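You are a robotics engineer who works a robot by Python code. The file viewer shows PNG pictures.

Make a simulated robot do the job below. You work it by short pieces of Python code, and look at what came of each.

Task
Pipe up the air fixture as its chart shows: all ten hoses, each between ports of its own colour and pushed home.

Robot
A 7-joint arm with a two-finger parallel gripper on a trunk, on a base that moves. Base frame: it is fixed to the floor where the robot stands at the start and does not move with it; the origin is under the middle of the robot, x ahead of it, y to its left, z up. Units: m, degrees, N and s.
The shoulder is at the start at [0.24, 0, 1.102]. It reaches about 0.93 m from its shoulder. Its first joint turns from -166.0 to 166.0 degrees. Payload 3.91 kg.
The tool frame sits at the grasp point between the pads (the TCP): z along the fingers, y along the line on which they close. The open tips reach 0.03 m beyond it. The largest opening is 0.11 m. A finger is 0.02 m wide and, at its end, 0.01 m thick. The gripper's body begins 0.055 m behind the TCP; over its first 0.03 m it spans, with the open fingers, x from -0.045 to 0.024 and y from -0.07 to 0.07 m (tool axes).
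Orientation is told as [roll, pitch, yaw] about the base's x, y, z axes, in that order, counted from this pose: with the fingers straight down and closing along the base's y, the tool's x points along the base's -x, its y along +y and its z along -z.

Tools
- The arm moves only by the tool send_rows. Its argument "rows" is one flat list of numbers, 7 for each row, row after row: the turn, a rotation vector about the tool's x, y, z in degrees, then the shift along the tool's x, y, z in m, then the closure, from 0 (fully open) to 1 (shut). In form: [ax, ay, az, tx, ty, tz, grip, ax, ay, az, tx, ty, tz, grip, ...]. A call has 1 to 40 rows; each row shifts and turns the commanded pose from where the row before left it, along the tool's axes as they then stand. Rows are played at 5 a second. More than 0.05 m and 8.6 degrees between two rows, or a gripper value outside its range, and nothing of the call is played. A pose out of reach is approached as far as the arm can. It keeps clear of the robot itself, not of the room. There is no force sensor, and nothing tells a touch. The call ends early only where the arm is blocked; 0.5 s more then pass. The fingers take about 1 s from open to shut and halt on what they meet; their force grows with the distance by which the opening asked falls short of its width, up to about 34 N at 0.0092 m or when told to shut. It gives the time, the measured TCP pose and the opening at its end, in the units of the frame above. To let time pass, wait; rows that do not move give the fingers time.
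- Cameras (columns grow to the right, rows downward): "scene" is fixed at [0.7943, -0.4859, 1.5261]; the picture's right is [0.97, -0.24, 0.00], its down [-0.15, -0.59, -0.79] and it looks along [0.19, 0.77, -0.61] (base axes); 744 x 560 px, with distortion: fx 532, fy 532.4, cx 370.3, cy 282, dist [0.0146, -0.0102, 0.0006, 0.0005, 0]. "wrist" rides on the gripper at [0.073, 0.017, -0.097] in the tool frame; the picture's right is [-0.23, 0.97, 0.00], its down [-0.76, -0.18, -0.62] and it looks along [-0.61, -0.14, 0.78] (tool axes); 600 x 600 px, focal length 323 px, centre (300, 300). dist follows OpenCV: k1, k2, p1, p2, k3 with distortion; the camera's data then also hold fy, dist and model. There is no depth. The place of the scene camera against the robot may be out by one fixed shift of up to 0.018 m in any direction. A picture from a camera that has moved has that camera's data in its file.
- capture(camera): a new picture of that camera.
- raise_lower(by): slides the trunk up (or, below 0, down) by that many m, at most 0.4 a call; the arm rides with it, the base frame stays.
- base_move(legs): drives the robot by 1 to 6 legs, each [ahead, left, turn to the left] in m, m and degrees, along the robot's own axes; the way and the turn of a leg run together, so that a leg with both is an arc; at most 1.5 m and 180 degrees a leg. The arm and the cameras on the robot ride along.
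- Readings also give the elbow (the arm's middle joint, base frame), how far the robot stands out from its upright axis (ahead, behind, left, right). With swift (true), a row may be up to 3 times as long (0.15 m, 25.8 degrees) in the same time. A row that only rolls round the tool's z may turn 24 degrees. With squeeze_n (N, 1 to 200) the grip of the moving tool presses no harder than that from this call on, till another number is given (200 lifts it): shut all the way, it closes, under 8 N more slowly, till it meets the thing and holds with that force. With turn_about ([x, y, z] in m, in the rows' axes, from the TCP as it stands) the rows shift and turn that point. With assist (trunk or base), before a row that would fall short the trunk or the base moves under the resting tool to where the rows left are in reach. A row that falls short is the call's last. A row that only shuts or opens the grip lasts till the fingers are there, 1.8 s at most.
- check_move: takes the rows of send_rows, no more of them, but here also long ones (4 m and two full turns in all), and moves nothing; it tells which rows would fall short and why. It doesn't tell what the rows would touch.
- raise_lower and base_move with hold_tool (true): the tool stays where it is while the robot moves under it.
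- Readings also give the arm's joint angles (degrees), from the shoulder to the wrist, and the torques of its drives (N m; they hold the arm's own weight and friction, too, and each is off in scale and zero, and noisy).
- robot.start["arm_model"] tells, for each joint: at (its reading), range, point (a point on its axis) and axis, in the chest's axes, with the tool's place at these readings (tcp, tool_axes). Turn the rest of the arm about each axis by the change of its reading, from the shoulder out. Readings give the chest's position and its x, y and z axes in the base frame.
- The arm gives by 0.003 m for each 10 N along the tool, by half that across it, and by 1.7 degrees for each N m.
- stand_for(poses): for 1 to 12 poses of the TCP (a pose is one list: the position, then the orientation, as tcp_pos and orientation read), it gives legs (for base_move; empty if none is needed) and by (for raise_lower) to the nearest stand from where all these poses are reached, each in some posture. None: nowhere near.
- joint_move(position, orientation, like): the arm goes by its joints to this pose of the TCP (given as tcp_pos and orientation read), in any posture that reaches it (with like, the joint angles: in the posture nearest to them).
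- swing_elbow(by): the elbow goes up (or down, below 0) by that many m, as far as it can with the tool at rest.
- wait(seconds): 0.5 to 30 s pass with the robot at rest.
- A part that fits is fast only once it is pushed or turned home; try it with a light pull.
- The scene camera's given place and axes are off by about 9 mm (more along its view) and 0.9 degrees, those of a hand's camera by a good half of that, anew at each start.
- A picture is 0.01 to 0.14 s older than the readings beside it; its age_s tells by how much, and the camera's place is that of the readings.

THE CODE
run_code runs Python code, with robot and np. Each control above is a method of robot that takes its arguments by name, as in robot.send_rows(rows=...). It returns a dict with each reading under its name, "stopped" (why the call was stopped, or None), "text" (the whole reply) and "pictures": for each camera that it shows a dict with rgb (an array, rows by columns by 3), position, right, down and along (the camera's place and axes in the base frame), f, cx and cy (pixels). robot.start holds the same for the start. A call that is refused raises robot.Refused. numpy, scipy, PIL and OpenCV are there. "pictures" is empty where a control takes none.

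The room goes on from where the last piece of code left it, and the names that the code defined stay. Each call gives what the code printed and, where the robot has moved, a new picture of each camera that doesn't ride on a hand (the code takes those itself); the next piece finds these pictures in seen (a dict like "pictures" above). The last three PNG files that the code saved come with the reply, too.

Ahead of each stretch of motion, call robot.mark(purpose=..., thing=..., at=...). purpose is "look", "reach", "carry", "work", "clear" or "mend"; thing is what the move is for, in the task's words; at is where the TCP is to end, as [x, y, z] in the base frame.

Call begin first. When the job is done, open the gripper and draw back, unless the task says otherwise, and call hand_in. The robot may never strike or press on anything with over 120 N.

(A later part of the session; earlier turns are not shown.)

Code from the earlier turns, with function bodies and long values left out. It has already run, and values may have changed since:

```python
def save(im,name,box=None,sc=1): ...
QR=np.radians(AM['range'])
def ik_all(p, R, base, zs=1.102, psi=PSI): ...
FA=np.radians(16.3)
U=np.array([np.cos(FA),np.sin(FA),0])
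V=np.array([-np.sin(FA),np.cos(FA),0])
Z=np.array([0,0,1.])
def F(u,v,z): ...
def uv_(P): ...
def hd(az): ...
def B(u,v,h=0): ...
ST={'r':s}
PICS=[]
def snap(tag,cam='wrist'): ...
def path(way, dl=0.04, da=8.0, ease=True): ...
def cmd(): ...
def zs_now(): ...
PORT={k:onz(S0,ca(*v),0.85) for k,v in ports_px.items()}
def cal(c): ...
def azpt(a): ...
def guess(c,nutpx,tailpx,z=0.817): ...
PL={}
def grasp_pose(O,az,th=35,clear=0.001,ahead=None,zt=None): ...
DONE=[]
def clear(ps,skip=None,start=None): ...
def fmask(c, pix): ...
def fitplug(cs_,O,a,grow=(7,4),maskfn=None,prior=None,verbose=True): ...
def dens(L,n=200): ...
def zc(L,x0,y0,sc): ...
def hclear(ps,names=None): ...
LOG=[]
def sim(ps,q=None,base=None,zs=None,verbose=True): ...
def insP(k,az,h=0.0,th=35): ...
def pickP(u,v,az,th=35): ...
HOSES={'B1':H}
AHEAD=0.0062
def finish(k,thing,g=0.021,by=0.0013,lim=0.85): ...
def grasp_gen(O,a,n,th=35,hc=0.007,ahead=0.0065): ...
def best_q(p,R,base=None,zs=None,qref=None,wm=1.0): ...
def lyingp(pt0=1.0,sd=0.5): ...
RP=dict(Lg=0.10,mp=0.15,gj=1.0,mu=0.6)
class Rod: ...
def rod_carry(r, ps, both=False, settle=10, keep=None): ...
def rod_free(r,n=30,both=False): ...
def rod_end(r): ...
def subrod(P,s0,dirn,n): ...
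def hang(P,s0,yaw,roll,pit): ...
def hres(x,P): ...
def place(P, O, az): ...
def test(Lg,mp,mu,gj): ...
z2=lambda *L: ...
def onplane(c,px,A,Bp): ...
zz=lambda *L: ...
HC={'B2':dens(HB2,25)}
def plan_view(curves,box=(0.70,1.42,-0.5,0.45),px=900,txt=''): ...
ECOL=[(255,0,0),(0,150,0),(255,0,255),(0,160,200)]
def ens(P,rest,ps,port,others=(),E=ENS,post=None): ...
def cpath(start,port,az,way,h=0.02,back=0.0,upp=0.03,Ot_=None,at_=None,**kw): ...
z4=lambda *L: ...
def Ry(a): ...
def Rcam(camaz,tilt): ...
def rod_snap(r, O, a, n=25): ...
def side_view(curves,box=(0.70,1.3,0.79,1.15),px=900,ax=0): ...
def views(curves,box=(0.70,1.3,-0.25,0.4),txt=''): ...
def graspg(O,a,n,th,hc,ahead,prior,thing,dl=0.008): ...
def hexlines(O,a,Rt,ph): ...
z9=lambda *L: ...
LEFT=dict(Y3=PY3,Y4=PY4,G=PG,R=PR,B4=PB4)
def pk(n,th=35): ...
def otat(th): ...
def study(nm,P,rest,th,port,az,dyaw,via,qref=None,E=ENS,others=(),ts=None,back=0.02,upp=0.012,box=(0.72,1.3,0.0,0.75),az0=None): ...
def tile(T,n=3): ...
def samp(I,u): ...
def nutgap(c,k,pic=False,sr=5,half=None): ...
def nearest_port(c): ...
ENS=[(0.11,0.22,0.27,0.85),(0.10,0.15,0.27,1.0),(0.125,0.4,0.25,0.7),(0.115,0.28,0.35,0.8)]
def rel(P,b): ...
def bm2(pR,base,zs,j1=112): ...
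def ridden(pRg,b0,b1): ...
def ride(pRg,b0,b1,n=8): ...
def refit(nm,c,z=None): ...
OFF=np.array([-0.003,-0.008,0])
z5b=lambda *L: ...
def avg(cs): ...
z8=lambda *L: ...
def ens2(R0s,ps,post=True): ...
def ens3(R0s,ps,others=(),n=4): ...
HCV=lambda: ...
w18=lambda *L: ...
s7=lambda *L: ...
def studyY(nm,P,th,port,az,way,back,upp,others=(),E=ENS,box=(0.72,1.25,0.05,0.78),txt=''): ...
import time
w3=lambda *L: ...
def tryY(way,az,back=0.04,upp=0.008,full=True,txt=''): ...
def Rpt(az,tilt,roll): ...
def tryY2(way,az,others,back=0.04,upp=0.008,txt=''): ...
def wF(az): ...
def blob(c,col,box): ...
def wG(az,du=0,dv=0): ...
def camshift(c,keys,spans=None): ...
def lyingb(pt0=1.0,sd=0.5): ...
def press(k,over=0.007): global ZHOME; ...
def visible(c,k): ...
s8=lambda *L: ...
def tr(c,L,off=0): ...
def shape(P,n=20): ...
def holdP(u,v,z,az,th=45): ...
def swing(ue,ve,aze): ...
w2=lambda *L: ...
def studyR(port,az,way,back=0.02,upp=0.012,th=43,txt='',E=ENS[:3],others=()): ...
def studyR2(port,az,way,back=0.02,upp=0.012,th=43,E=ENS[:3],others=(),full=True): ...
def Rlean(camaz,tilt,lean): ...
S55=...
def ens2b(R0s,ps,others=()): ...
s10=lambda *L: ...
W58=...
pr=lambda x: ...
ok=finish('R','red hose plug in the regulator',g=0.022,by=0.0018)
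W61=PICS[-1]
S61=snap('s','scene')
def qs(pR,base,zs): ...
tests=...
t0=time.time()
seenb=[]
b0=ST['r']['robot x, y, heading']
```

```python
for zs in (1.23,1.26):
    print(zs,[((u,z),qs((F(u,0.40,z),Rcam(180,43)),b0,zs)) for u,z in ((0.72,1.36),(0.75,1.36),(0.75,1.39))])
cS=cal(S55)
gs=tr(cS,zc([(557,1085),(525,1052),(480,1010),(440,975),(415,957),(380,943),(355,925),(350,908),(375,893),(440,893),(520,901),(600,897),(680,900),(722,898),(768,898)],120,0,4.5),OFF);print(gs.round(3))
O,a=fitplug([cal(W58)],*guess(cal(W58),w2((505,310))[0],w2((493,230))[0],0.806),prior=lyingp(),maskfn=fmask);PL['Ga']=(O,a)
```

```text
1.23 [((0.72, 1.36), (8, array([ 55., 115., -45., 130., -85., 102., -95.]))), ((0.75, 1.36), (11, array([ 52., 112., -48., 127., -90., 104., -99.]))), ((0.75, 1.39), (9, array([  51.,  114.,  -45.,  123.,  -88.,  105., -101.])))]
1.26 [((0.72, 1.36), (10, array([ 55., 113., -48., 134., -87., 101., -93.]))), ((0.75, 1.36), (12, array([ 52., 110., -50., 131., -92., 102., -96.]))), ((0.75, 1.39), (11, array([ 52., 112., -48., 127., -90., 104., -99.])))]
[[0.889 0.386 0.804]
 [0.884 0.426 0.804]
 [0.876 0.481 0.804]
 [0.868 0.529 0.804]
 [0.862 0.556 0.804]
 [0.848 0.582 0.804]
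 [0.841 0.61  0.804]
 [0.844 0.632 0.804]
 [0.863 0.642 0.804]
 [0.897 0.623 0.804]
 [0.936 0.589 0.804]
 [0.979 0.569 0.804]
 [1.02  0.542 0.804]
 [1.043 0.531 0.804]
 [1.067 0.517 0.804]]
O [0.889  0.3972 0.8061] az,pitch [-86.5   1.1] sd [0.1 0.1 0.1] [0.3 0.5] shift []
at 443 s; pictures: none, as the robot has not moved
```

```python
LEFT['G2']=shape(np.vstack([uv_(PL['Ga'][0]),gs[1:-2]+[0,0.004,0],uv_(PL['Gb'][0])]));PGb=LEFT['G2'][::-1].copy();PGrest=LEFT['G'][::-1].copy()
THG=42;O,a=PL['Gb'];az0=azpt(a)[0];stG=grasp_pose(O,az0,THG,0.0008,ahead=AHEAD);qg=best_q(*stG,qref=[5,80,-105,66,-140,85,110]);print(qg.round());oG,aG=otat(THG)
DZ2=0.07;st2=(stG[0]+DZ2*Z,stG[1],0)
wayG=[((0.975,0.535,0.99),Rcam(0,-36)),((0.90,0.50,1.07),Rcam(60,-14)),((0.84,0.47,1.16),Rlean(122,16,6)),((0.785,0.44,1.27),Rcam(165,36)),((0.74,0.40,1.365),Rcam(180,42))]
psU=path([st2]+[(F(*p),R,0) for p,R in wayG],dl=0.045,da=8.4);q1,_,_=sim(psU,qg,zs=zs_now()+DZ2)
bM=B(0.055,0.13,0);bE=B(0.115,-0.11,-10)
rd=ride(psU[-1],b0,bM,5);rd+=ride(rd[-1],bM,bE,7);print([uv_(p).round(2).tolist() for p,_,_ in rd])
HG=[]
for e in ENS[:3]:
    RP.update(zip(('Lg','mp','mu','gj'),e));r=Rod(PGb,PGrest);r.done=list(DONE);rod_free(r,3);K=[];rod_carry(r,[(stG[0],stG[1],0),(stG[0]+0.035*Z,stG[1],0),st2]+psU+rd,settle=8,keep=K);HG.append(r);print(rod_end(r))
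    if e==ENS[1]: Et=np.array([k[-1] for k in K]);print(Et[::10].round(3).tolist())
RP.update(zip(('Lg','mp','mu','gj'),ENS[0]))
HC['R']=dens(np.array([[0.83,0.167,0.885],[0.833,0.168,0.92],[0.87,0.175,0.93],[0.93,0.18,0.945],[0.975,0.185,0.975],[0.975,0.215,0.985],[0.92,0.245,0.975],[0.86,0.262,0.965],[0.83,0.268,0.94],[0.825,0.269,0.897]]),25);HOSES['R']=np.array([F(*p) for p in HC['R']])
def study5(az,way,back=0.035,upp=0.008,txt=''):
    ps=cpath(rd[-1],'5',az,way,Ot_=oG,at_=aG,back=back,upp=upp,dl=0.045);sim(ps,q1,base=bE,zs=zs_now()+DZ2);out=[];h=(ps[-1][0]-0.02*Z,ps[-1][1],0)
    for e,r0 in zip(ENS,HG):
        RP.update(zip(('Lg','mp','mu','gj'),e));r=r0.copy();r.others=[HC[k] for k in ('B1','Y2','Y1','B3')];rod_carry(r,[rd[-1]]+ps+[h],settle=8);rod_free(r,15);out.append(r);print('   ',rod_end(r))
    RP.update(zip(('Lg','mp','mu','gj'),ENS[0]));hclear(ps,['B1','Y2','Y3','B2']);clear(ps)
    return plan_view(HCV()+[(r.nodes(),c_) for r,c_ in zip(out,ECOL)],box=(0.66,1.2,-0.42,0.2),txt=txt),out,ps
T=[]
for az,ut,vt in ((8,0.86,-0.26),(8,0.93,-0.26),(20,0.86,-0.30)):
    way=[((ut-0.02,vt+0.02,1.27),Rcam(178,40)),((ut,vt,1.18),Rcam(182,40)),((ut-0.03,vt+0.06,1.10),Rcam(186+az/2,41)),((0.775,-0.07,1.01),Rcam(182+az,42)),(tuple(uv_(PORT['5']-0.062*hd(az)+0.10*Z)),Rcam(180+az,42))]
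    im,rs_,ps=study5(az,way,txt='%d %.2f %.2f'%(az,ut,vt));T.append(im)
save(np.hstack(T),'a.png',None,1.15)
```

```text
length 0.509
[  -4.   81. -111.   52. -133.   80.  111.]
n 30 q [ 59. 119. -48. 128. -84.  95. -98.] margin 0 (j2 row 26) maxstep 12 arm clear 203 ('fore', 'box0', 0) elbow [0.56 0.05 1.43]
[[0.73, 0.37, 1.36], [0.71, 0.33, 1.36], [0.7, 0.3, 1.36], [0.68, 0.26, 1.36], [0.67, 0.23, 1.36], [0.68, 0.18, 1.36], [0.69, 0.13, 1.36], [0.7, 0.08, 1.36], [0.71, 0.03, 1.36], [0.72, -0.02, 1.36], [0.73, -0.07, 1.36], [0.74, -0.12, 1.36]]
(array([ 0.769, -0.052,  0.999]), -97, -86)
(array([ 0.767, -0.058,  0.987]), -96, -86)
[[0.897, 0.398, 0.806], [0.897, 0.397, 0.806], [0.897, 0.396, 0.806], [0.901, 0.39, 0.806], [0.909, 0.351, 0.806], [0.923, 0.337, 0.805], [0.94, 0.335, 0.805], [0.957, 0.333, 0.806], [0.964, 0.333, 0.809], [0.946, 0.375, 0.811], [0.903, 0.45, 0.854], [0.861, 0.476, 0.907], [0.818, 0.474, 0.957], [0.781, 0.457, 0.988], [0.753, 0.413, 0.989], [0.73, 0.364, 0.989], [0.708, 0.314, 0.989], [0.704, 0.261, 0.989], [0.712, 0.205, 0.989], [0.724, 0.15, 0.989], [0.735, 0.094, 0.989], [0.747, 0.038, 0.989], [0.758, -0.018, 0.989], [0.766, -0.057, 0.987]]
(array([ 0.772, -0.043,  1.008]), -98, -87)
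n 17 q [  39.   67. -110.  126. -161.   78. -102.] margin 1 (j5 row 15) maxstep 8 arm clear 179 ('fore', 'box2', 16) elbow [ 0.59 -0.38  1.08]
    (array([ 0.84 , -0.143,  0.806]), -80, -24)
    (array([ 0.841, -0.143,  0.806]), -81, -23)
    (array([ 0.853, -0.129,  0.81 ]), -84, -24)
hose clear {'B2': (25, 'fing', 16, [0.85, 0.04, 0.89]), 'Y2': (8, 'fing', 16, [0.82, -0.03, 0.92]), 'B1': (22, 'fing', 16, [0.82, -0.05, 0.92]), 'Y3': (21, 'fing', 16, [0.82, 0.04, 0.91])}
clear {'fing': (13, '4y', 16), 'body': (73, '4y', 16), 'cam': (97, 'box2', 16), 'wrist': (131, 'box2', 16)} of 17
n 19 q [  38.   68. -111.  126. -161.   78. -100.] margin 1 (j5 row 17) maxstep 7 arm clear 179 ('fore', 'box2', 18) elbow [ 0.6  -0.38  1.09]
    (array([ 0.897, -0.131,  0.816]), -87, -5)
    (array([ 0.882, -0.097,  0.818]), -86, 0)
    (array([ 0.898, -0.086,  0.817]), -80, -1)
hose clear {'B2': (25, 'fing', 18, [0.85, 0.04, 0.89]), 'Y2': (8, 'fing', 18, [0.82, -0.03, 0.92]), 'B1': (22, 'fing', 18, [0.82, -0.05, 0.92]), 'Y3': (21, 'fing', 18, [0.82, 0.04, 0.91])}
clear {'fing': (13, '4y', 18), 'body': (73, '4y', 18), 'cam': (97, 'box2', 18), 'wrist': (131, 'box2', 18)} of 19
n 19 q [  47.   61. -108.  126. -158.   70. -122.] margin 4 (j5 row 17) maxstep 8 arm clear 178 ('fore', 'box2', 18) elbow [ 0.55 -0.39  1.05]
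    (array([ 0.815, -0.142,  0.815]), -67, -3)
    (array([ 0.815, -0.139,  0.817]), -66, 0)
    (array([ 0.817, -0.143,  0.807]), -64, -18)
hose clear {'B2': (27, 'fing', 18, [0.85, 0.04, 0.89]), 'Y2': (3, 'fing', 18, [0.82, -0.03, 0.92]), 'B1': (16, 'fing', 18, [0.81, -0.05, 0.91]), 'Y3': (25, 'fing', 18, [0.82, 0.04, 0.91])}
clear {'fing': (15, '4y', 18), 'body': (78, 'box2', 18), 'cam': (94, 'box2', 18), 'wrist': (130, 'box2', 18)} of 19
at 443 s; pictures: a.png
```

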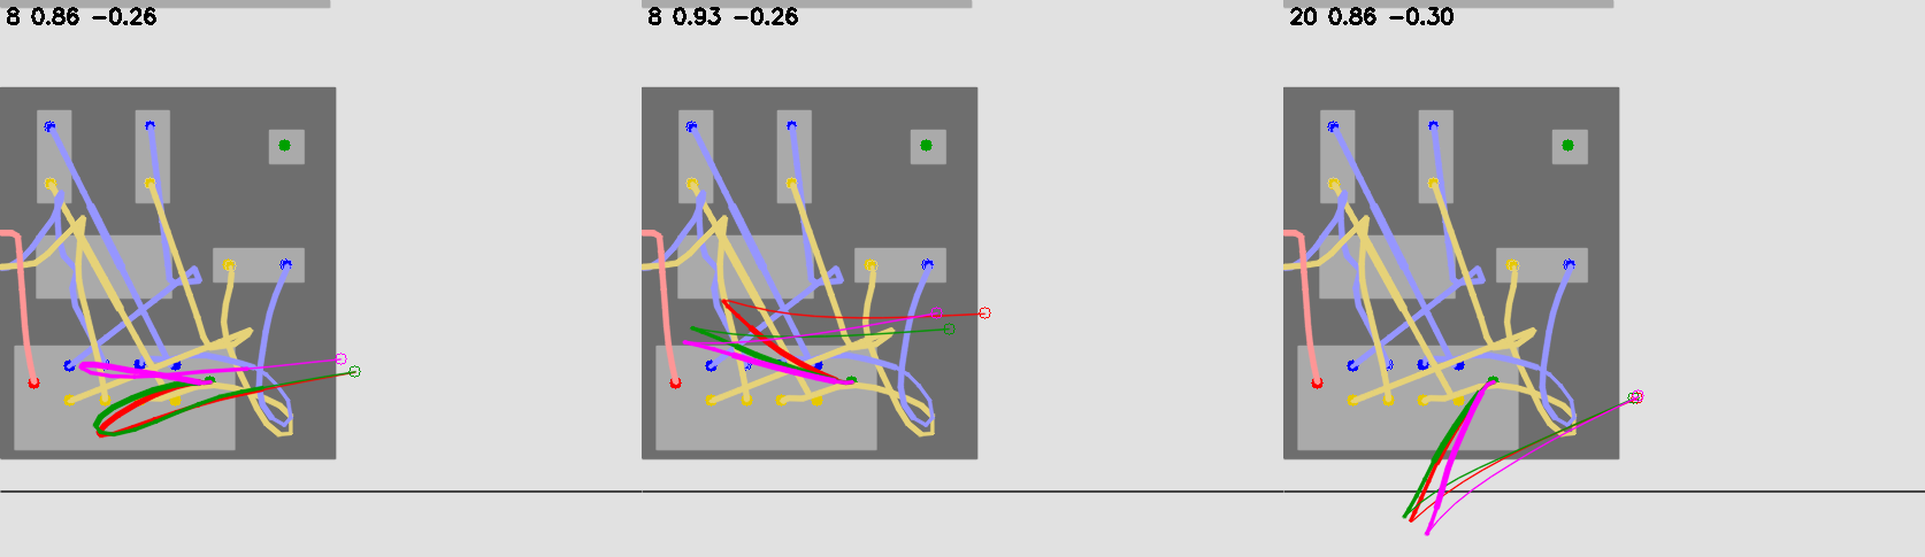

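```python
wayG=[((0.975,0.535,0.99),Rcam(0,-36)),((0.90,0.51,1.07),Rcam(55,-16)),((0.85,0.49,1.16),Rlean(110,10,6)),((0.80,0.47,1.27),Rlean(148,27,3)),((0.755,0.44,1.36),Rcam(162,32))]
psU=path([st2]+[(F(*p),R,0) for p,R in wayG],dl=0.045,da=8.4);q1,_,_=sim(psU,qg,zs=zs_now()+DZ2);print(qs(psU[-1],b0,zs_now()+DZ2))
bM=B(0.045,0.13,0);bE=B(0.115,-0.12,-10)
rd=ride(psU[-1],b0,bM,5);rd+=ride(rd[-1],bM,bE,7)
HG=[]
for e in ENS[:3]:
    RP.update(zip(('Lg','mp','mu','gj'),e));r=Rod(PGb,PGrest);r.done=list(DONE);rod_free(r,3);K=[];rod_carry(r,[(stG[0],stG[1],0),(stG[0]+0.035*Z,stG[1],0),st2]+psU+rd,settle=8,keep=K);HG.append(r);print(rod_end(r),uv_(rd[-1][0]).round(3))
    if e==ENS[1]: Et=np.array([k[-1] for k in K]);print(Et[::10].round(3).tolist())
RP.update(zip(('Lg','mp','mu','gj'),ENS[0]))
T=[]
for az,ut,vt,cz in ((8,0.88,-0.24,150),(8,0.82,-0.24,130),(0,0.90,-0.22,150)):
    way=[((ut-0.02,vt+0.02,1.27),Rcam(cz,31)),((ut,vt,1.18),Rcam(cz,32)),((ut-0.03,vt+0.06,1.10),Rcam(cz+12,34)),((0.775,-0.07,1.01),Rcam(172+az,39)),(tuple(uv_(PORT['5']-0.062*hd(az)+0.10*Z)),Rcam(180+az,42))]
    im,rs_,ps=study5(az,way,txt='%d %.2f %.2f'%(az,ut,vt));T.append(im)
save(np.hstack(T),'a.png',None,1.15)
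```

```text
n 27 q [ 43. 124. -59. 114. -78. 106. -82.] margin 0 (j2 row 26) maxstep 12 arm clear 203 ('fore', 'box0', 0) elbow [0.61 0.12 1.45]
(2, array([ 41., 121., -58., 115., -80., 109., -81.]))
(array([ 0.829, -0.053,  0.988]), -158, -86) [ 0.76  -0.096  1.36 ]
(array([ 0.821, -0.054,  0.975]), -165, -86) [ 0.76  -0.096  1.36 ]
[[0.897, 0.398, 0.806], [0.897, 0.397, 0.806], [0.897, 0.396, 0.806], [0.901, 0.389, 0.806], [0.909, 0.352, 0.806], [0.922, 0.337, 0.805], [0.934, 0.336, 0.805], [0.944, 0.334, 0.806], [0.949, 0.333, 0.81], [0.922, 0.416, 0.828], [0.9, 0.463, 0.881], [0.868, 0.479, 0.932], [0.833, 0.478, 0.973], [0.802, 0.442, 0.976], [0.776, 0.394, 0.977], [0.752, 0.345, 0.977], [0.741, 0.292, 0.977], [0.752, 0.235, 0.978], [0.765, 0.177, 0.978], [0.779, 0.119, 0.978], [0.793, 0.06, 0.978], [0.806, 0.001, 0.978], [0.818, -0.049, 0.976]]
(array([ 0.841, -0.053,  0.996]), -153, -86) [ 0.76  -0.096  1.36 ]
n 17 q [  30.   83. -117.  125. -156.   72.  -84.] margin 1 (j2 row 0) maxstep 8 arm clear 179 ('fore', 'box2', 16) elbow [ 0.64 -0.37  1.18]
    (array([ 0.897, -0.128,  0.816]), -87, -5)
    (array([ 0.892, -0.16 ,  0.806]), -88, -12)
    (array([ 0.917, -0.144,  0.805]), -91, -21)
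hose clear {'B2': (25, 'fing', 16, [0.85, 0.04, 0.89]), 'Y2': (8, 'fing', 16, [0.82, -0.03, 0.92]), 'B1': (22, 'fing', 16, [0.82, -0.05, 0.92]), 'Y3': (21, 'fing', 16, [0.82, 0.04, 0.91])}
clear {'fing': (13, '4y', 16), 'body': (73, '4y', 16), 'cam': (97, 'box2', 16), 'wrist': (131, 'box2', 16)} of 17
n 18 q [  27.   89. -120.  125. -155.   70.  -77.] margin 1 (j2 row 0) maxstep 8 arm clear 179 ('fore', 'box2', 17) elbow [ 0.66 -0.35  1.21]
    (array([ 0.871, -0.16 ,  0.805]), -95, -12)
    (array([ 0.86 , -0.16 ,  0.806]), -96, -12)
    (array([ 0.884, -0.144,  0.805]), -105, -21)
hose clear {'B2': (25, 'fing', 17, [0.85, 0.04, 0.89]), 'Y2': (8, 'fing', 17, [0.82, -0.03, 0.92]), 'B1': (22, 'fing', 17, [0.82, -0.05, 0.92]), 'Y3': (21, 'fing', 17, [0.82, 0.04, 0.91])}
clear {'fing': (13, '4y', 17), 'body': (73, '4y', 17), 'cam': (97, 'box2', 17), 'wrist': (131, 'box2', 17)} of 18
n 17 q [  25.   85. -118.  124. -153.   78.  -74.] margin 1 (j2 row 0) maxstep 7 arm clear 177 ('fore', '4y', 16) elbow [ 0.66 -0.34  1.19]
    (array([ 0.956, -0.173,  0.806]), -87, -30)
    (array([ 0.914, -0.165,  0.805]), -87, -12)
    (array([ 0.953, -0.148,  0.807]), -90, -37)
hose clear {'B2': (25, 'fing', 16, [0.85, 0.04, 0.89]), 'Y2': (11, 'fing', 16, [0.82, -0.03, 0.92]), 'B1': (24, 'fing', 16, [0.82, -0.05, 0.92]), 'Y3': (19, 'fing', 16, [0.82, 0.04, 0.91])}
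clear {'fing': (11, '4y', 16), 'body': (69, '3y', 16), 'cam': (96, 'box2', 16), 'wrist': (132, 'box2', 16)} of 17
at 443 s; pictures: a.png
```

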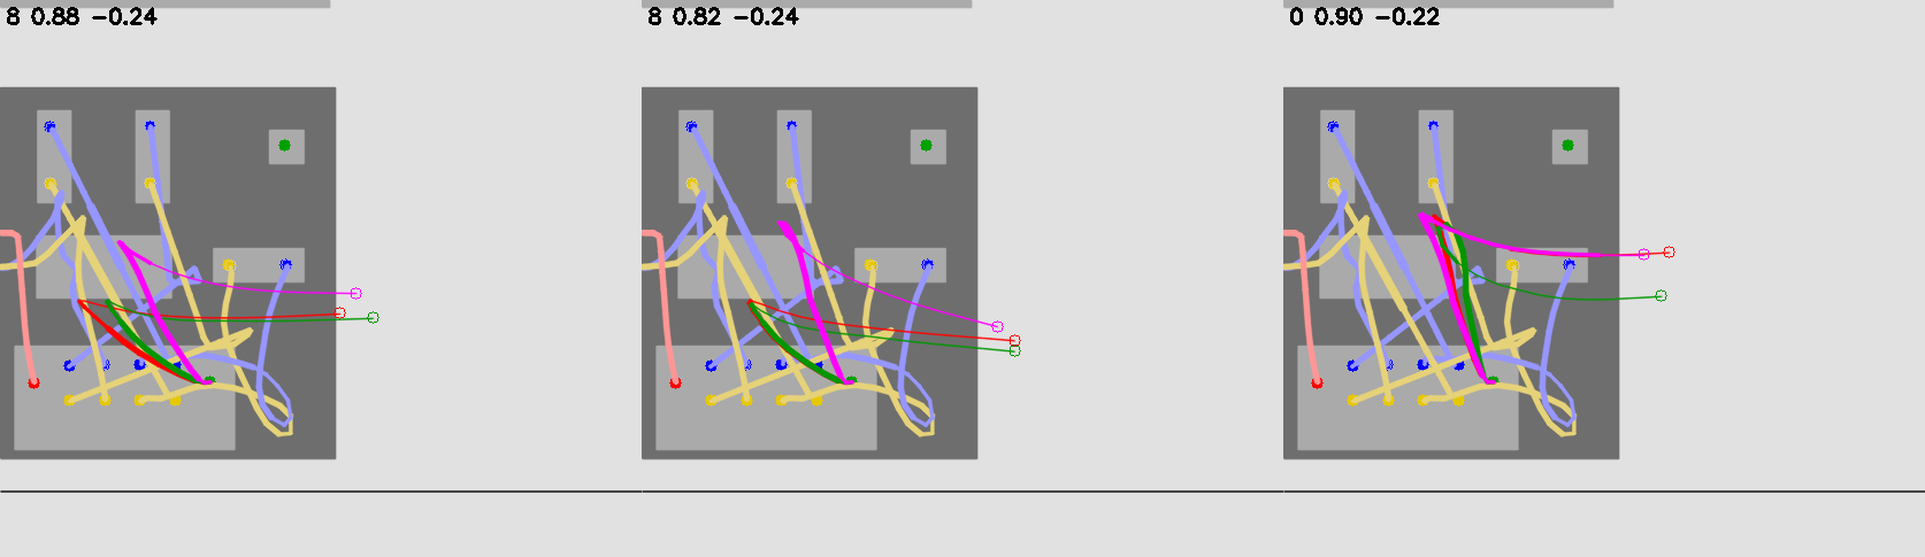

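```python
T=[]
for az,ut,vt,cz in ((8,0.88,-0.37,125),(8,0.84,-0.42,110),(0,0.93,-0.34,130)):
    way=[((ut-0.04,vt+0.08,1.29),Rcam(cz+8,30)),((ut,vt,1.17),Rcam(cz,29)),((ut-0.025,vt+0.07,1.05),Rcam(cz+8,32)),((0.79,-0.13,1.005),Rcam(160+az,38)),(tuple(uv_(PORT['5']-0.062*hd(az)+0.115*Z-0.012*V)),Rcam(178+az,42))]
    im,rs_,ps=study5(az,way,txt='%d %.2f %.2f'%(az,ut,vt));T.append(im)
save(np.hstack(T),'a.png',None,1.15)
```

```text
n 22 q [  29.   84. -118.  125. -156.   72.  -82.] margin 1 (j2 row 0) maxstep 6 arm clear 179 ('fore', 'box2', 21) elbow [ 0.65 -0.36  1.19]
    (array([ 0.872, -0.16 ,  0.805]), -94, -12)
    (array([ 0.847, -0.16 ,  0.806]), -100, -12)
    (array([ 0.885, -0.144,  0.805]), -104, -21)
hose clear {'B2': (25, 'fing', 21, [0.85, 0.04, 0.89]), 'Y2': (8, 'fing', 21, [0.82, -0.03, 0.92]), 'B1': (22, 'fing', 21, [0.82, -0.05, 0.92]), 'Y3': (21, 'fing', 21, [0.82, 0.04, 0.91])}
clear {'fing': (12, '4y', 21), 'body': (73, '4y', 21), 'cam': (97, 'box2', 21), 'wrist': (131, 'box2', 21)} of 22
n 25 q [  29.   85. -118.  125. -156.   71.  -81.] margin 0 (j2 row 0) maxstep 6 arm clear 179 ('fore', 'box2', 24) elbow [ 0.65 -0.36  1.19]
    (array([ 0.859, -0.16 ,  0.805]), -98, -12)
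    (array([ 0.835, -0.16 ,  0.806]), -103, -12)
    (array([ 0.875, -0.143,  0.805]), -111, -22)
hose clear {'B2': (25, 'fing', 24, [0.85, 0.04, 0.89]), 'Y2': (8, 'fing', 24, [0.82, -0.03, 0.92]), 'B1': (22, 'fing', 24, [0.82, -0.05, 0.92]), 'Y3': (21, 'fing', 24, [0.82, 0.04, 0.91])}
clear {'fing': (12, '4y', 24), 'body': (73, '4y', 24), 'cam': (97, 'box2', 24), 'wrist': (131, 'box2', 24)} of 25
n 22 q [  24.   86. -118.  124. -153.   78.  -73.] margin 1 (j2 row 0) maxstep 7 arm clear 177 ('fore', '4y', 21) elbow [ 0.66 -0.34  1.2 ]
    (array([ 0.894, -0.16 ,  0.805]), -90, -12)
    (array([ 0.859, -0.248,  0.805]), -114, 0)
    (array([ 0.908, -0.144,  0.805]), -94, -21)
hose clear {'B2': (25, 'fing', 21, [0.85, 0.04, 0.89]), 'Y2': (11, 'fing', 21, [0.82, -0.03, 0.92]), 'B1': (24, 'fing', 21, [0.82, -0.05, 0.92]), 'Y3': (19, 'fing', 21, [0.82, 0.04, 0.91])}
clear {'fing': (11, '4y', 21), 'body': (69, '3y', 21), 'cam': (96, 'box2', 21), 'wrist': (132, 'box2', 21)} of 22
at 443 s; pictures: a.png
```

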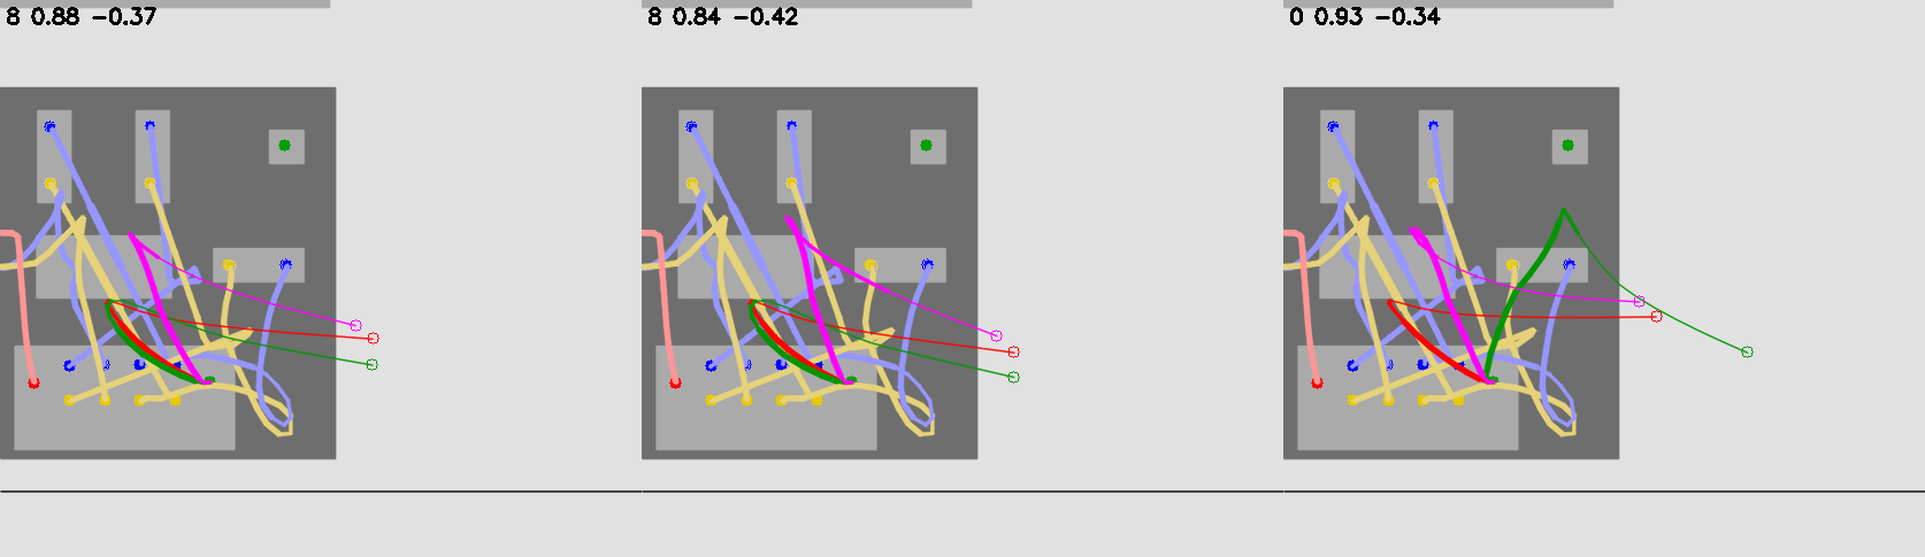

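```python
import inspect
s=snap('now','scene')
print(type(s), s.keys() if hasattr(s,'keys') else '')
save(s['rgb'],'scene_now.png',None,2) if True else None
```

```text
<class 'dict'> dict_keys(['position', 'right', 'down', 'along', 'f', 'cx', 'cy', 'fy', 'dist', 'model', 'age_s', 'rgb', 'tag', 'cam', 'p', 'R', 'gap', 'base', 'i'])
at 443 s; pictures: scene_now.png
```

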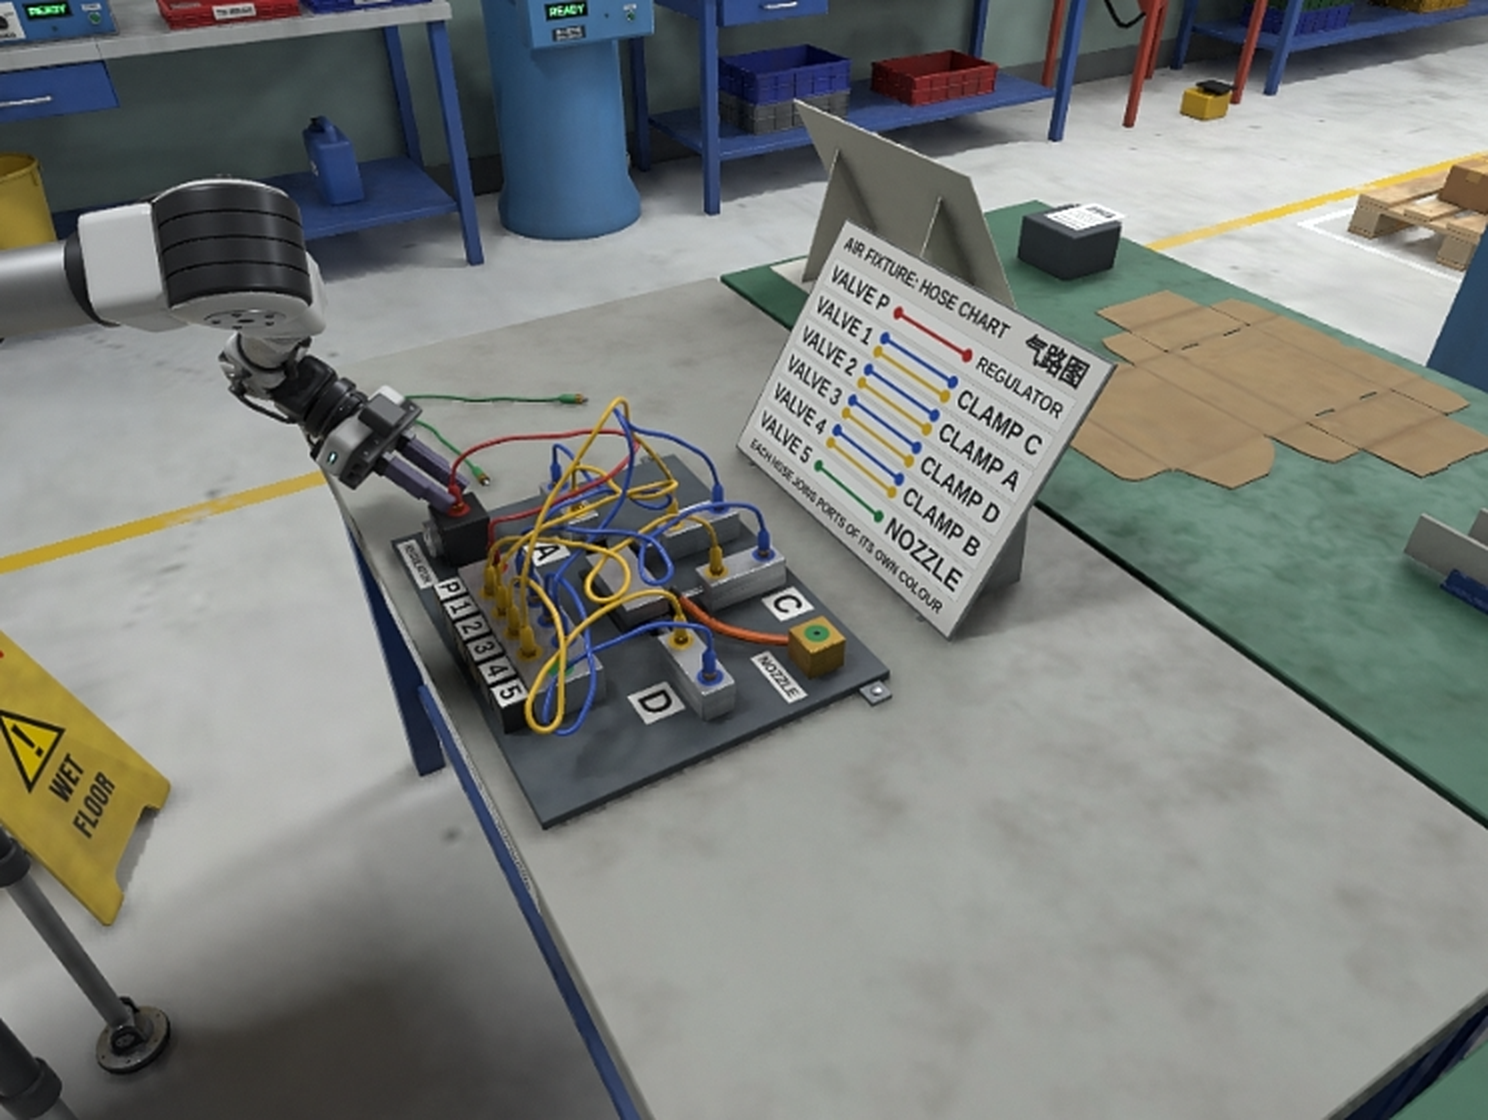

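```python
save(s['rgb'],'z5.png',(230,250,450,400),6)
print({k:uv_(v).round(4).tolist() for k,v in PORT.items()})
for k in ('B1','Y2'): print(k, np.round(HC[k][::max(1,len(HC[k])//30)],3).tolist())
```

```text
{'P': [0.8293, 0.1669, 0.8522], '1b': [0.8466, 0.133, 0.8522], '2b': [0.8468, 0.0991, 0.8522], '3b': [0.8471, 0.0651, 0.8522], '4b': [0.8472, 0.0311, 0.8522], '1y': [0.8126, 0.1326, 0.8522], '2y': [0.8128, 0.0989, 0.8522], '3y': [0.8129, 0.0647, 0.8522], '4y': [0.8133, 0.0308, 0.8522], '5': [0.8306, -0.0031, 0.8522], 'R': [0.8246, 0.269, 0.8642], 'Ab': [0.9415, 0.2799, 0.8481], 'Ay': [0.9419, 0.224, 0.8481], 'By': [1.0215, 0.1507, 0.8481], 'Bb': [1.0776, 0.1512, 0.8481], 'Cy': [1.0223, 0.0545, 0.8481], 'Cb': [1.0783, 0.055, 0.8481], 'Dy': [0.9437, -0.0202, 0.8481], 'Db': [0.9442, -0.0763, 0.8481], 'N': [1.0593, -0.0755, 0.8482]}
B1 [[0.848, 0.064, 0.885], [0.853, 0.064, 0.903], [0.853, 0.053, 0.916], [0.852, 0.037, 0.925], [0.857, 0.019, 0.924], [0.857, 0.001, 0.921], [0.853, -0.016, 0.919], [0.849, -0.032, 0.911], [0.845, -0.045, 0.899], [0.838, -0.056, 0.887], [0.828, -0.067, 0.877], [0.813, -0.078, 0.873], [0.796, -0.081, 0.879], [0.789, -0.074, 0.893], [0.796, -0.062, 0.905], [0.809, -0.053, 0.914], [0.826, -0.05, 0.919], [0.844, -0.051, 0.92], [0.862, -0.053, 0.92], [0.88, -0.056, 0.921], [0.898, -0.06, 0.921], [0.915, -0.066, 0.918], [0.931, -0.072, 0.913], [0.941, -0.077, 0.9], [0.943, -0.077, 0.881]]
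Y2 [[0.812, 0.063, 0.885], [0.813, 0.065, 0.903], [0.815, 0.059, 0.92], [0.815, 0.045, 0.932], [0.82, 0.028, 0.934], [0.826, 0.011, 0.931], [0.828, -0.007, 0.928], [0.825, -0.024, 0.924], [0.821, -0.041, 0.918], [0.815, -0.056, 0.91], [0.808, -0.07, 0.9], [0.798, -0.08, 0.889], [0.781, -0.08, 0.892], [0.78, -0.07, 0.906], [0.791, -0.057, 0.914], [0.805, -0.048, 0.919], [0.822, -0.04, 0.923], [0.838, -0.032, 0.925], [0.855, -0.025, 0.926], [0.872, -0.019, 0.924], [0.889, -0.016, 0.92], [0.907, -0.018, 0.916], [0.924, -0.022, 0.911], [0.937, -0.023, 0.899], [0.942, -0.022, 0.882]]
at 443 s; pictures: z5.png
```

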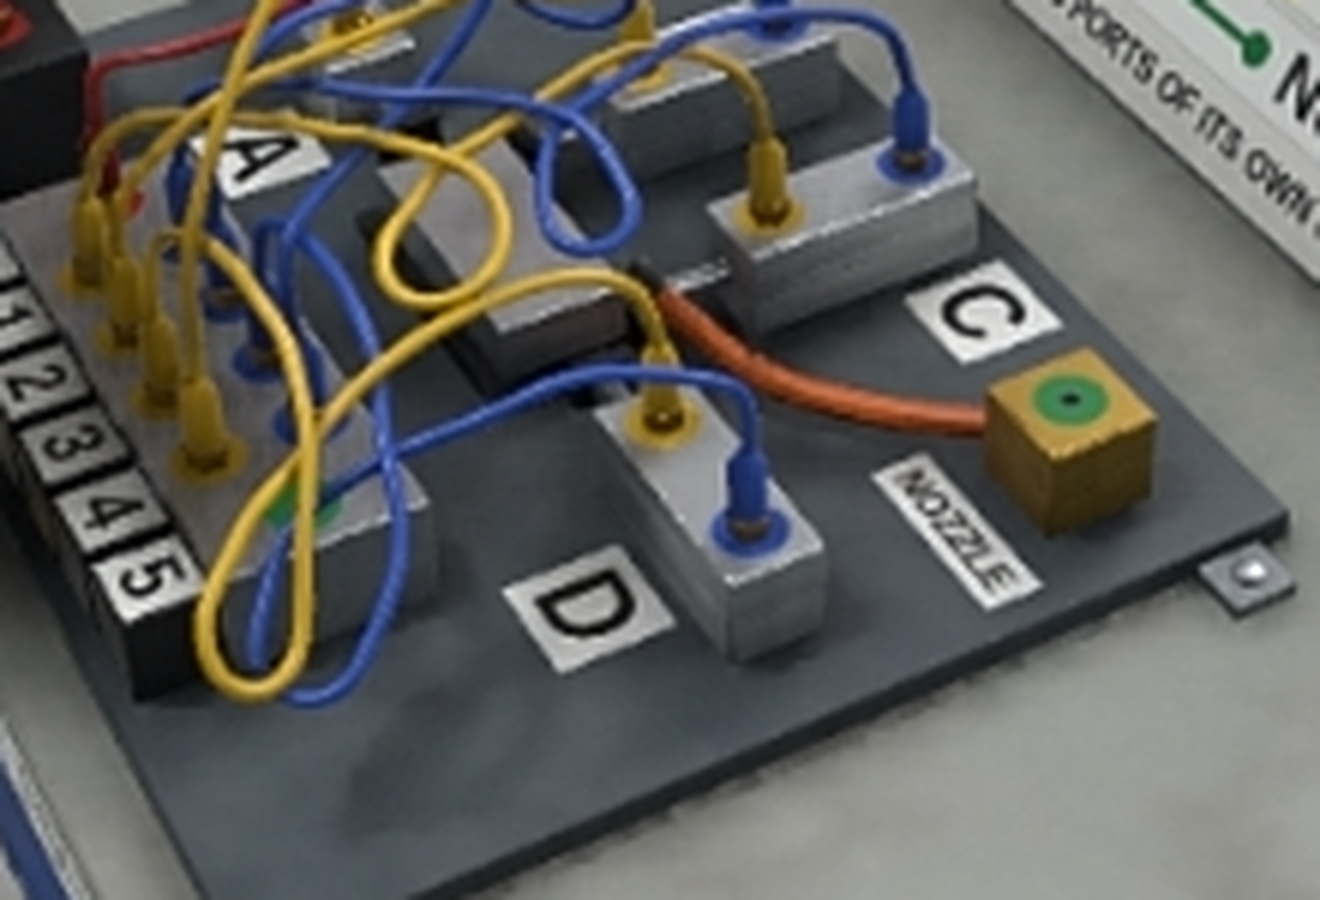

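```python
b0=tuple(ST['r']['robot x, y, heading']);zs0=zs_now();print(b0,zs0,ST['r']['joint angles'],uv_(cmd()[0]))
Oa,aa_=PL['Ga'];print(uv_(Oa),azpt(aa_))
for th in (35,38,42,46):
    pg,Rg,_=grasp_gen(Oa,aa_,Z,th,0.006,0.006);print(th,uv_(pg).round(3),qs((pg,Rg),b0,zs0))
    Q,EL=ik_all(pg,Rg,b0,zs0);m=(Q[:,2]<0)&(Q[:,5]>0)&(Q[:,1]>0);print(Q[m][::max(1,m.sum()//8)].round())
print(np.degrees(QR))
```

```text
(0.0488, 0.3011, 19.0) 1.1676 [37.5, 103.0, -125.0, 128.8, -135.3, 99.8, -33.1] [0.8084 0.2842 0.8963]
[0.889  0.3972 0.8061] (np.float64(-86.53741794653082), np.float64(1.091206126600293))
35 [0.887 0.433 0.824] (12, array([  -4.,   92., -134.,   67.,  -91.,  102.,  158.]))
[[  -8.   96. -143.   67.  -83.   97.  158.]
 [  -6.   94. -139.   67.  -87.  100.  158.]
 [  -4.   92. -134.   67.  -91.  102.  158.]
 [  -2.   90. -130.   67.  -95.  105.  158.]
 [  -1.   88. -126.   67.  -99.  108.  157.]
 [   1.   85. -122.   67. -104.  111.  157.]
 [   2.   83. -118.   67. -108.  113.  156.]]
38 [0.887 0.433 0.825] (13, array([  -3.,   93., -134.,   69.,  -90.,  100.,  158.]))
[[  -7.   97. -143.   69.  -82.   94.  158.]
 [  -5.   95. -138.   69.  -86.   97.  158.]
 [  -3.   93. -134.   69.  -90.  100.  158.]
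 [  -1.   91. -130.   69.  -94.  103.  158.]
 [   1.   89. -126.   69.  -98.  106.  158.]
 [   2.   87. -122.   69. -102.  108.  157.]
 [   4.   84. -118.   69. -107.  111.  157.]
 [   5.   82. -114.   69. -111.  114.  156.]]
42 [0.887 0.432 0.826] (13, array([   1.,   93., -129.,   72.,  -92.,   99.,  159.]))
[[  -8.  101. -147.   72.  -76.   88.  157.]
 [  -5.   99. -142.   72.  -80.   91.  158.]
 [  -3.   97. -138.   72.  -84.   94.  158.]
 [  -1.   95. -133.   72.  -88.   97.  159.]
 [   1.   93. -129.   72.  -92.   99.  159.]
 [   3.   91. -125.   72.  -97.  102.  158.]
 [   4.   88. -121.   72. -101.  105.  158.]
 [   6.   85. -117.   72. -105.  108.  157.]
 [   7.   83. -113.   72. -109.  111.  156.]
 [   8.   80. -109.   72. -114.  114.  155.]]
46 [0.887 0.431 0.827] (13, array([   5.,   92., -125.,   75.,  -95.,   99.,  159.]))
[[  -6.  103. -146.   75.  -75.   84.  157.]
 [  -4.  101. -142.   75.  -79.   87.  158.]
 [  -1.   99. -137.   75.  -83.   90.  159.]
 [   1.   97. -133.   75.  -87.   93.  159.]
 [   3.   94. -129.   75.  -91.   96.  159.]
 [   5.   92. -125.   75.  -95.   99.  159.]
 [   6.   89. -121.   75.  -99.  102.  158.]
 [   8.   87. -117.   75. -103.  105.  158.]
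 [   9.   84. -113.   75. -107.  108.  157.]
 [  10.   81. -109.   75. -112.  111.  156.]
 [  11.   78. -105.   75. -116.  114.  154.]]
[[-164.  164.]
 [ -66.  124.]
 [-147.  147.]
 [   2.  147.]
 [-164.  164.]
 [-115.  115.]
 [-172.  172.]]
at 443 s; pictures: none, as the robot has not moved
```

```python
pg,Rg,_=grasp_gen(Oa,aa_,Z,42,0.006,0.006)
oGa,aGa=Rg.T@(Oa-pg),Rg.T@aa_;print(oGa,aGa)
stA=(pg,Rg,0.0);st1=(pg+0.063*Z,Rg,0.0)
wayA=[((0.885,0.47,0.96),Rcam(-65,-43)),((0.885,0.505,1.03),Rcam(-15,-31)),((0.87,0.515,1.10),Rcam(48,-14)),((0.84,0.50,1.18),Rlean(105,10,6)),((0.80,0.475,1.27),Rlean(148,27,3)),((0.755,0.44,1.36),Rcam(162,32))]
psA=path([st1]+[(F(*p),R,0) for p,R in wayA])
qA=np.array([1.,93,-129,72,-92,99,159])
q1A=sim(psA,qA,b0,zs0+0.063)[0];clear(psA);hclear(psA,['R','B4','Y4','B2','Y3'])
HGa=[];TR=[]
for e in ENS:
    RP.update(zip(('Lg','mp','mu','gj'),e));r=Rod(LEFT['G2'],LEFT['G']);r.done=list(DONE);r.others=[];rod_free(r,3);k_=[];rod_carry(r,[stA,st1]+psA,settle=15,keep=k_);HGa.append(r);TR.append(np.array(k_));print(rod_end(r),'min v',np.array(k_)[:,:,1].min().round(3))
RP.update(zip(('Lg','mp','mu','gj'),ENS[0]))
T=[plan_view(HCV()+[(P,c_) for P in tr_[::max(1,len(tr_)//14)]]+[(tr_[:,-1],(0,0,0))],box=(0.6,1.2,0.1,0.8),px=700) for tr_,c_ in zip(TR,ECOL)]
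save(tile(T,2),'a.png')
save(views([(r.nodes(),c_) for r,c_ in zip(HGa,ECOL)]+HCV(),box=(0.55,1.2,0.1,0.7)),'b.png')
```

```text
[0.0075 0.     0.0395] [0.6691 0.     0.7431]
n 35 q [ 43. 124. -59. 114. -78. 107. -82.] margin 0 (j2 row 33) maxstep 12 arm clear 195 ('fore', 'box0', 0) elbow [0.61 0.12 1.45]
clear {'fing': (76, 'box0', 0), 'body': (109, 'box0', 0), 'cam': (212, 'R', 0), 'wrist': (150, 'box0', 0)} of 35
hose clear {'B2': (313, 'fing', 0, [1.07, 0.15, 0.9]), 'Y3': (287, 'fing', 0, [1.02, 0.15, 0.89]), 'B4': (140, 'fing', 0, [0.94, 0.28, 0.88]), 'Y4': (193, 'fing', 0, [0.94, 0.22, 0.89]), 'R': (149, 'fing', 0, [0.82, 0.27, 0.9])}
(array([0.853, 0.397, 0.984]), -129, -83) min v 0.353
(array([0.856, 0.4  , 0.971]), -104, -82) min v 0.364
(array([0.855, 0.399, 0.996]), -156, -84) min v 0.342
(array([0.854, 0.398, 0.987]), -138, -83) min v 0.351
at 443 s; pictures: a.png, b.png
```

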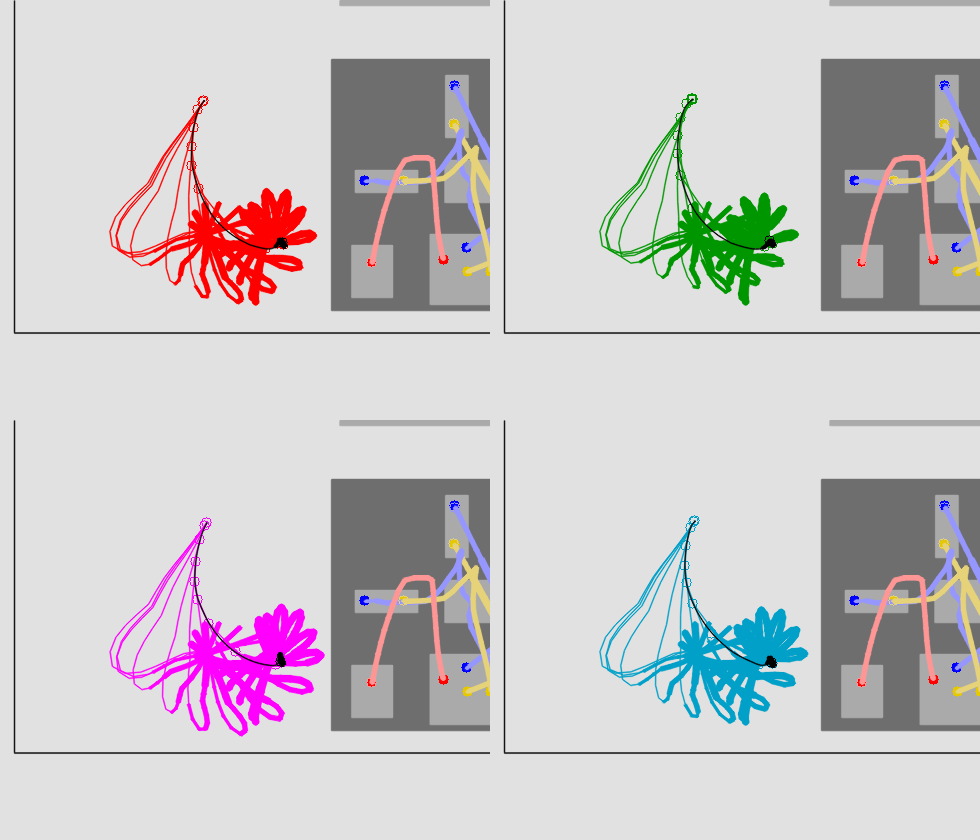

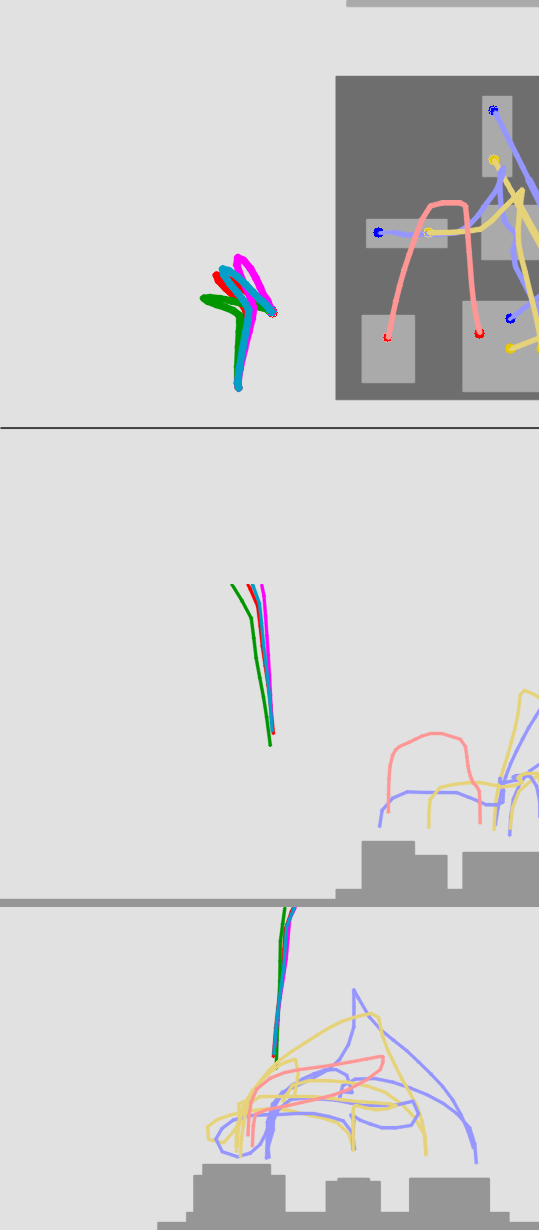

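```python
print(bM,bE)
zs1=zs0+0.063
for cz in (110,120,130,145):
  for t in (25,32,40):
    print(cz,t,[ (p,qs((F(*p),Rcam(cz,t)),b0,zs1)[0] if qs((F(*p),Rcam(cz,t)),b0,zs1) else None) for p in [(0.76,0.45,1.33),(0.76,0.47,1.30),(0.74,0.47,1.36),(0.78,0.45,1.36)]])
```

```text
(np.float64(0.006704565979180996), np.float64(0.13740468985820975), np.float64(16.3)) (np.float64(0.14405761364764103), np.float64(-0.08289996351113182), np.float64(6.300000000000001))
110 25 [((0.76, 0.45, 1.33), None), ((0.76, 0.47, 1.3), None), ((0.74, 0.47, 1.36), None), ((0.78, 0.45, 1.36), None)]
110 32 [((0.76, 0.45, 1.33), None), ((0.76, 0.47, 1.3), None), ((0.74, 0.47, 1.36), None), ((0.78, 0.45, 1.36), None)]
110 40 [((0.76, 0.45, 1.33), None), ((0.76, 0.47, 1.3), None), ((0.74, 0.47, 1.36), None), ((0.78, 0.45, 1.36), None)]
120 25 [((0.76, 0.45, 1.33), None), ((0.76, 0.47, 1.3), 0), ((0.74, 0.47, 1.36), None), ((0.78, 0.45, 1.36), None)]
120 32 [((0.76, 0.45, 1.33), None), ((0.76, 0.47, 1.3), None), ((0.74, 0.47, 1.36), None), ((0.78, 0.45, 1.36), None)]
120 40 [((0.76, 0.45, 1.33), None), ((0.76, 0.47, 1.3), None), ((0.74, 0.47, 1.36), None), ((0.78, 0.45, 1.36), None)]
130 25 [((0.76, 0.45, 1.33), None), ((0.76, 0.47, 1.3), 0), ((0.74, 0.47, 1.36), None), ((0.78, 0.45, 1.36), None)]
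130 32 [((0.76, 0.45, 1.33), None), ((0.76, 0.47, 1.3), None), ((0.74, 0.47, 1.36), None), ((0.78, 0.45, 1.36), None)]
130 40 [((0.76, 0.45, 1.33), None), ((0.76, 0.47, 1.3), None), ((0.74, 0.47, 1.36), None), ((0.78, 0.45, 1.36), None)]
145 25 [((0.76, 0.45, 1.33), 2), ((0.76, 0.47, 1.3), 4), ((0.74, 0.47, 1.36), None), ((0.78, 0.45, 1.36), 0)]
145 32 [((0.76, 0.45, 1.33), None), ((0.76, 0.47, 1.3), 1), ((0.74, 0.47, 1.36), None), ((0.78, 0.45, 1.36), None)]
145 40 [((0.76, 0.45, 1.33), None), ((0.76, 0.47, 1.3), None), ((0.74, 0.47, 1.36), None), ((0.78, 0.45, 1.36), None)]
at 443 s; pictures: none, as the robot has not moved
```

```python
print(robot.start['text'][:2500])
print(ST['r']['text'][:1500])
for zs in (1.10,1.17,1.23,1.30,1.36):
    print(zs,'5:',[bm2(insP('5',a,0,42),bE,zs) for a in (-10,0,8,16)],'N:',[bm2(insP('N',a,0,42),bE,zs) for a in (35,45,60,70,80)],'pick',[bm2(pickP(u,v,a,42),bE,zs) for u,v,a in ((0.88,-0.3,-90),(0.95,-0.3,-60),(0.8,-0.3,-120),(0.9,-0.35,-80))])
```

```text
time_s: 0.0
tcp_pos: [0.6459, -0.0938, 1.0722]
orientation: [0.0, 0.0, 0.1]
finger_gap: 0.1102
joint angles: [69.8, 96.5, -67.1, 113.9, -74.1, 107.9, -132.1]
joint torques: [0.08, 19.5, 6.73, -1.44, -0.25, -0.09, 0.09]
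elbow: [0.3927, -0.3244, 1.1535]
trunk travel left (down, up): [-0.617, 0.065]
robot x, y, heading: [-0.0004, 0.0001, -0.1]
stands out: [0.697, 0.34, 0.34, 0.391]
chest position: [0.14, -0.0005, 1.101]
chest axes: [[1.0, 0.0, 0.0], [0.0, 1.0, 0.0], [0.0, 0.0, 1.0]]
time_s: 442.7
tcp_pos: [0.698, 0.4994, 0.8972]
orientation: [-0.2, -54.6, -28.4]
finger_gap: 0.0229
joint angles: [37.5, 103.0, -125.0, 128.8, -135.3, 99.8, -33.1]
joint torques: [-0.53, 19.88, 5.31, 0.33, -0.64, 0.68, 0.11]
elbow: [0.6212, 0.297, 1.23]
joints allow a turn about the tool's z of: [230.0, -150.0]
trunk travel left (down, up): [-0.682, 0.0]
robot x, y, heading: [0.0488, 0.3011, 19.0]
stands out: [0.716, 0.34, 0.34, 0.34]
chest position: [0.1788, 0.3469, 1.1676]
chest axes: [[0.9441, 0.3295, 0.0], [-0.3295, 0.9441, 0.0], [0.0, 0.0, 1.0]]
1.1 5: [18, 16, 14, 14] N: [30, 30, 30, 30, 27] pick [19, 25, 15, 22]
1.17 5: [22, 19, 17, 14] N: [30, 30, 30, 30, 22] pick [19, 27, 16, 22]
1.23 5: [19, 14, 9, 5] N: [30, 30, 30, 28, 11] pick [20, 23, 16, 23]
1.3 5: [12, 7, 2, -9] N: [30, 30, 28, 14, -9] pick [22, 24, 17, 27]
1.36 5: [9, 2, -9, -9] N: [30, 30, 13, -9, -9] pick [25, 26, 20, 28]
at 443 s; pictures: none, as the robot has not moved
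```

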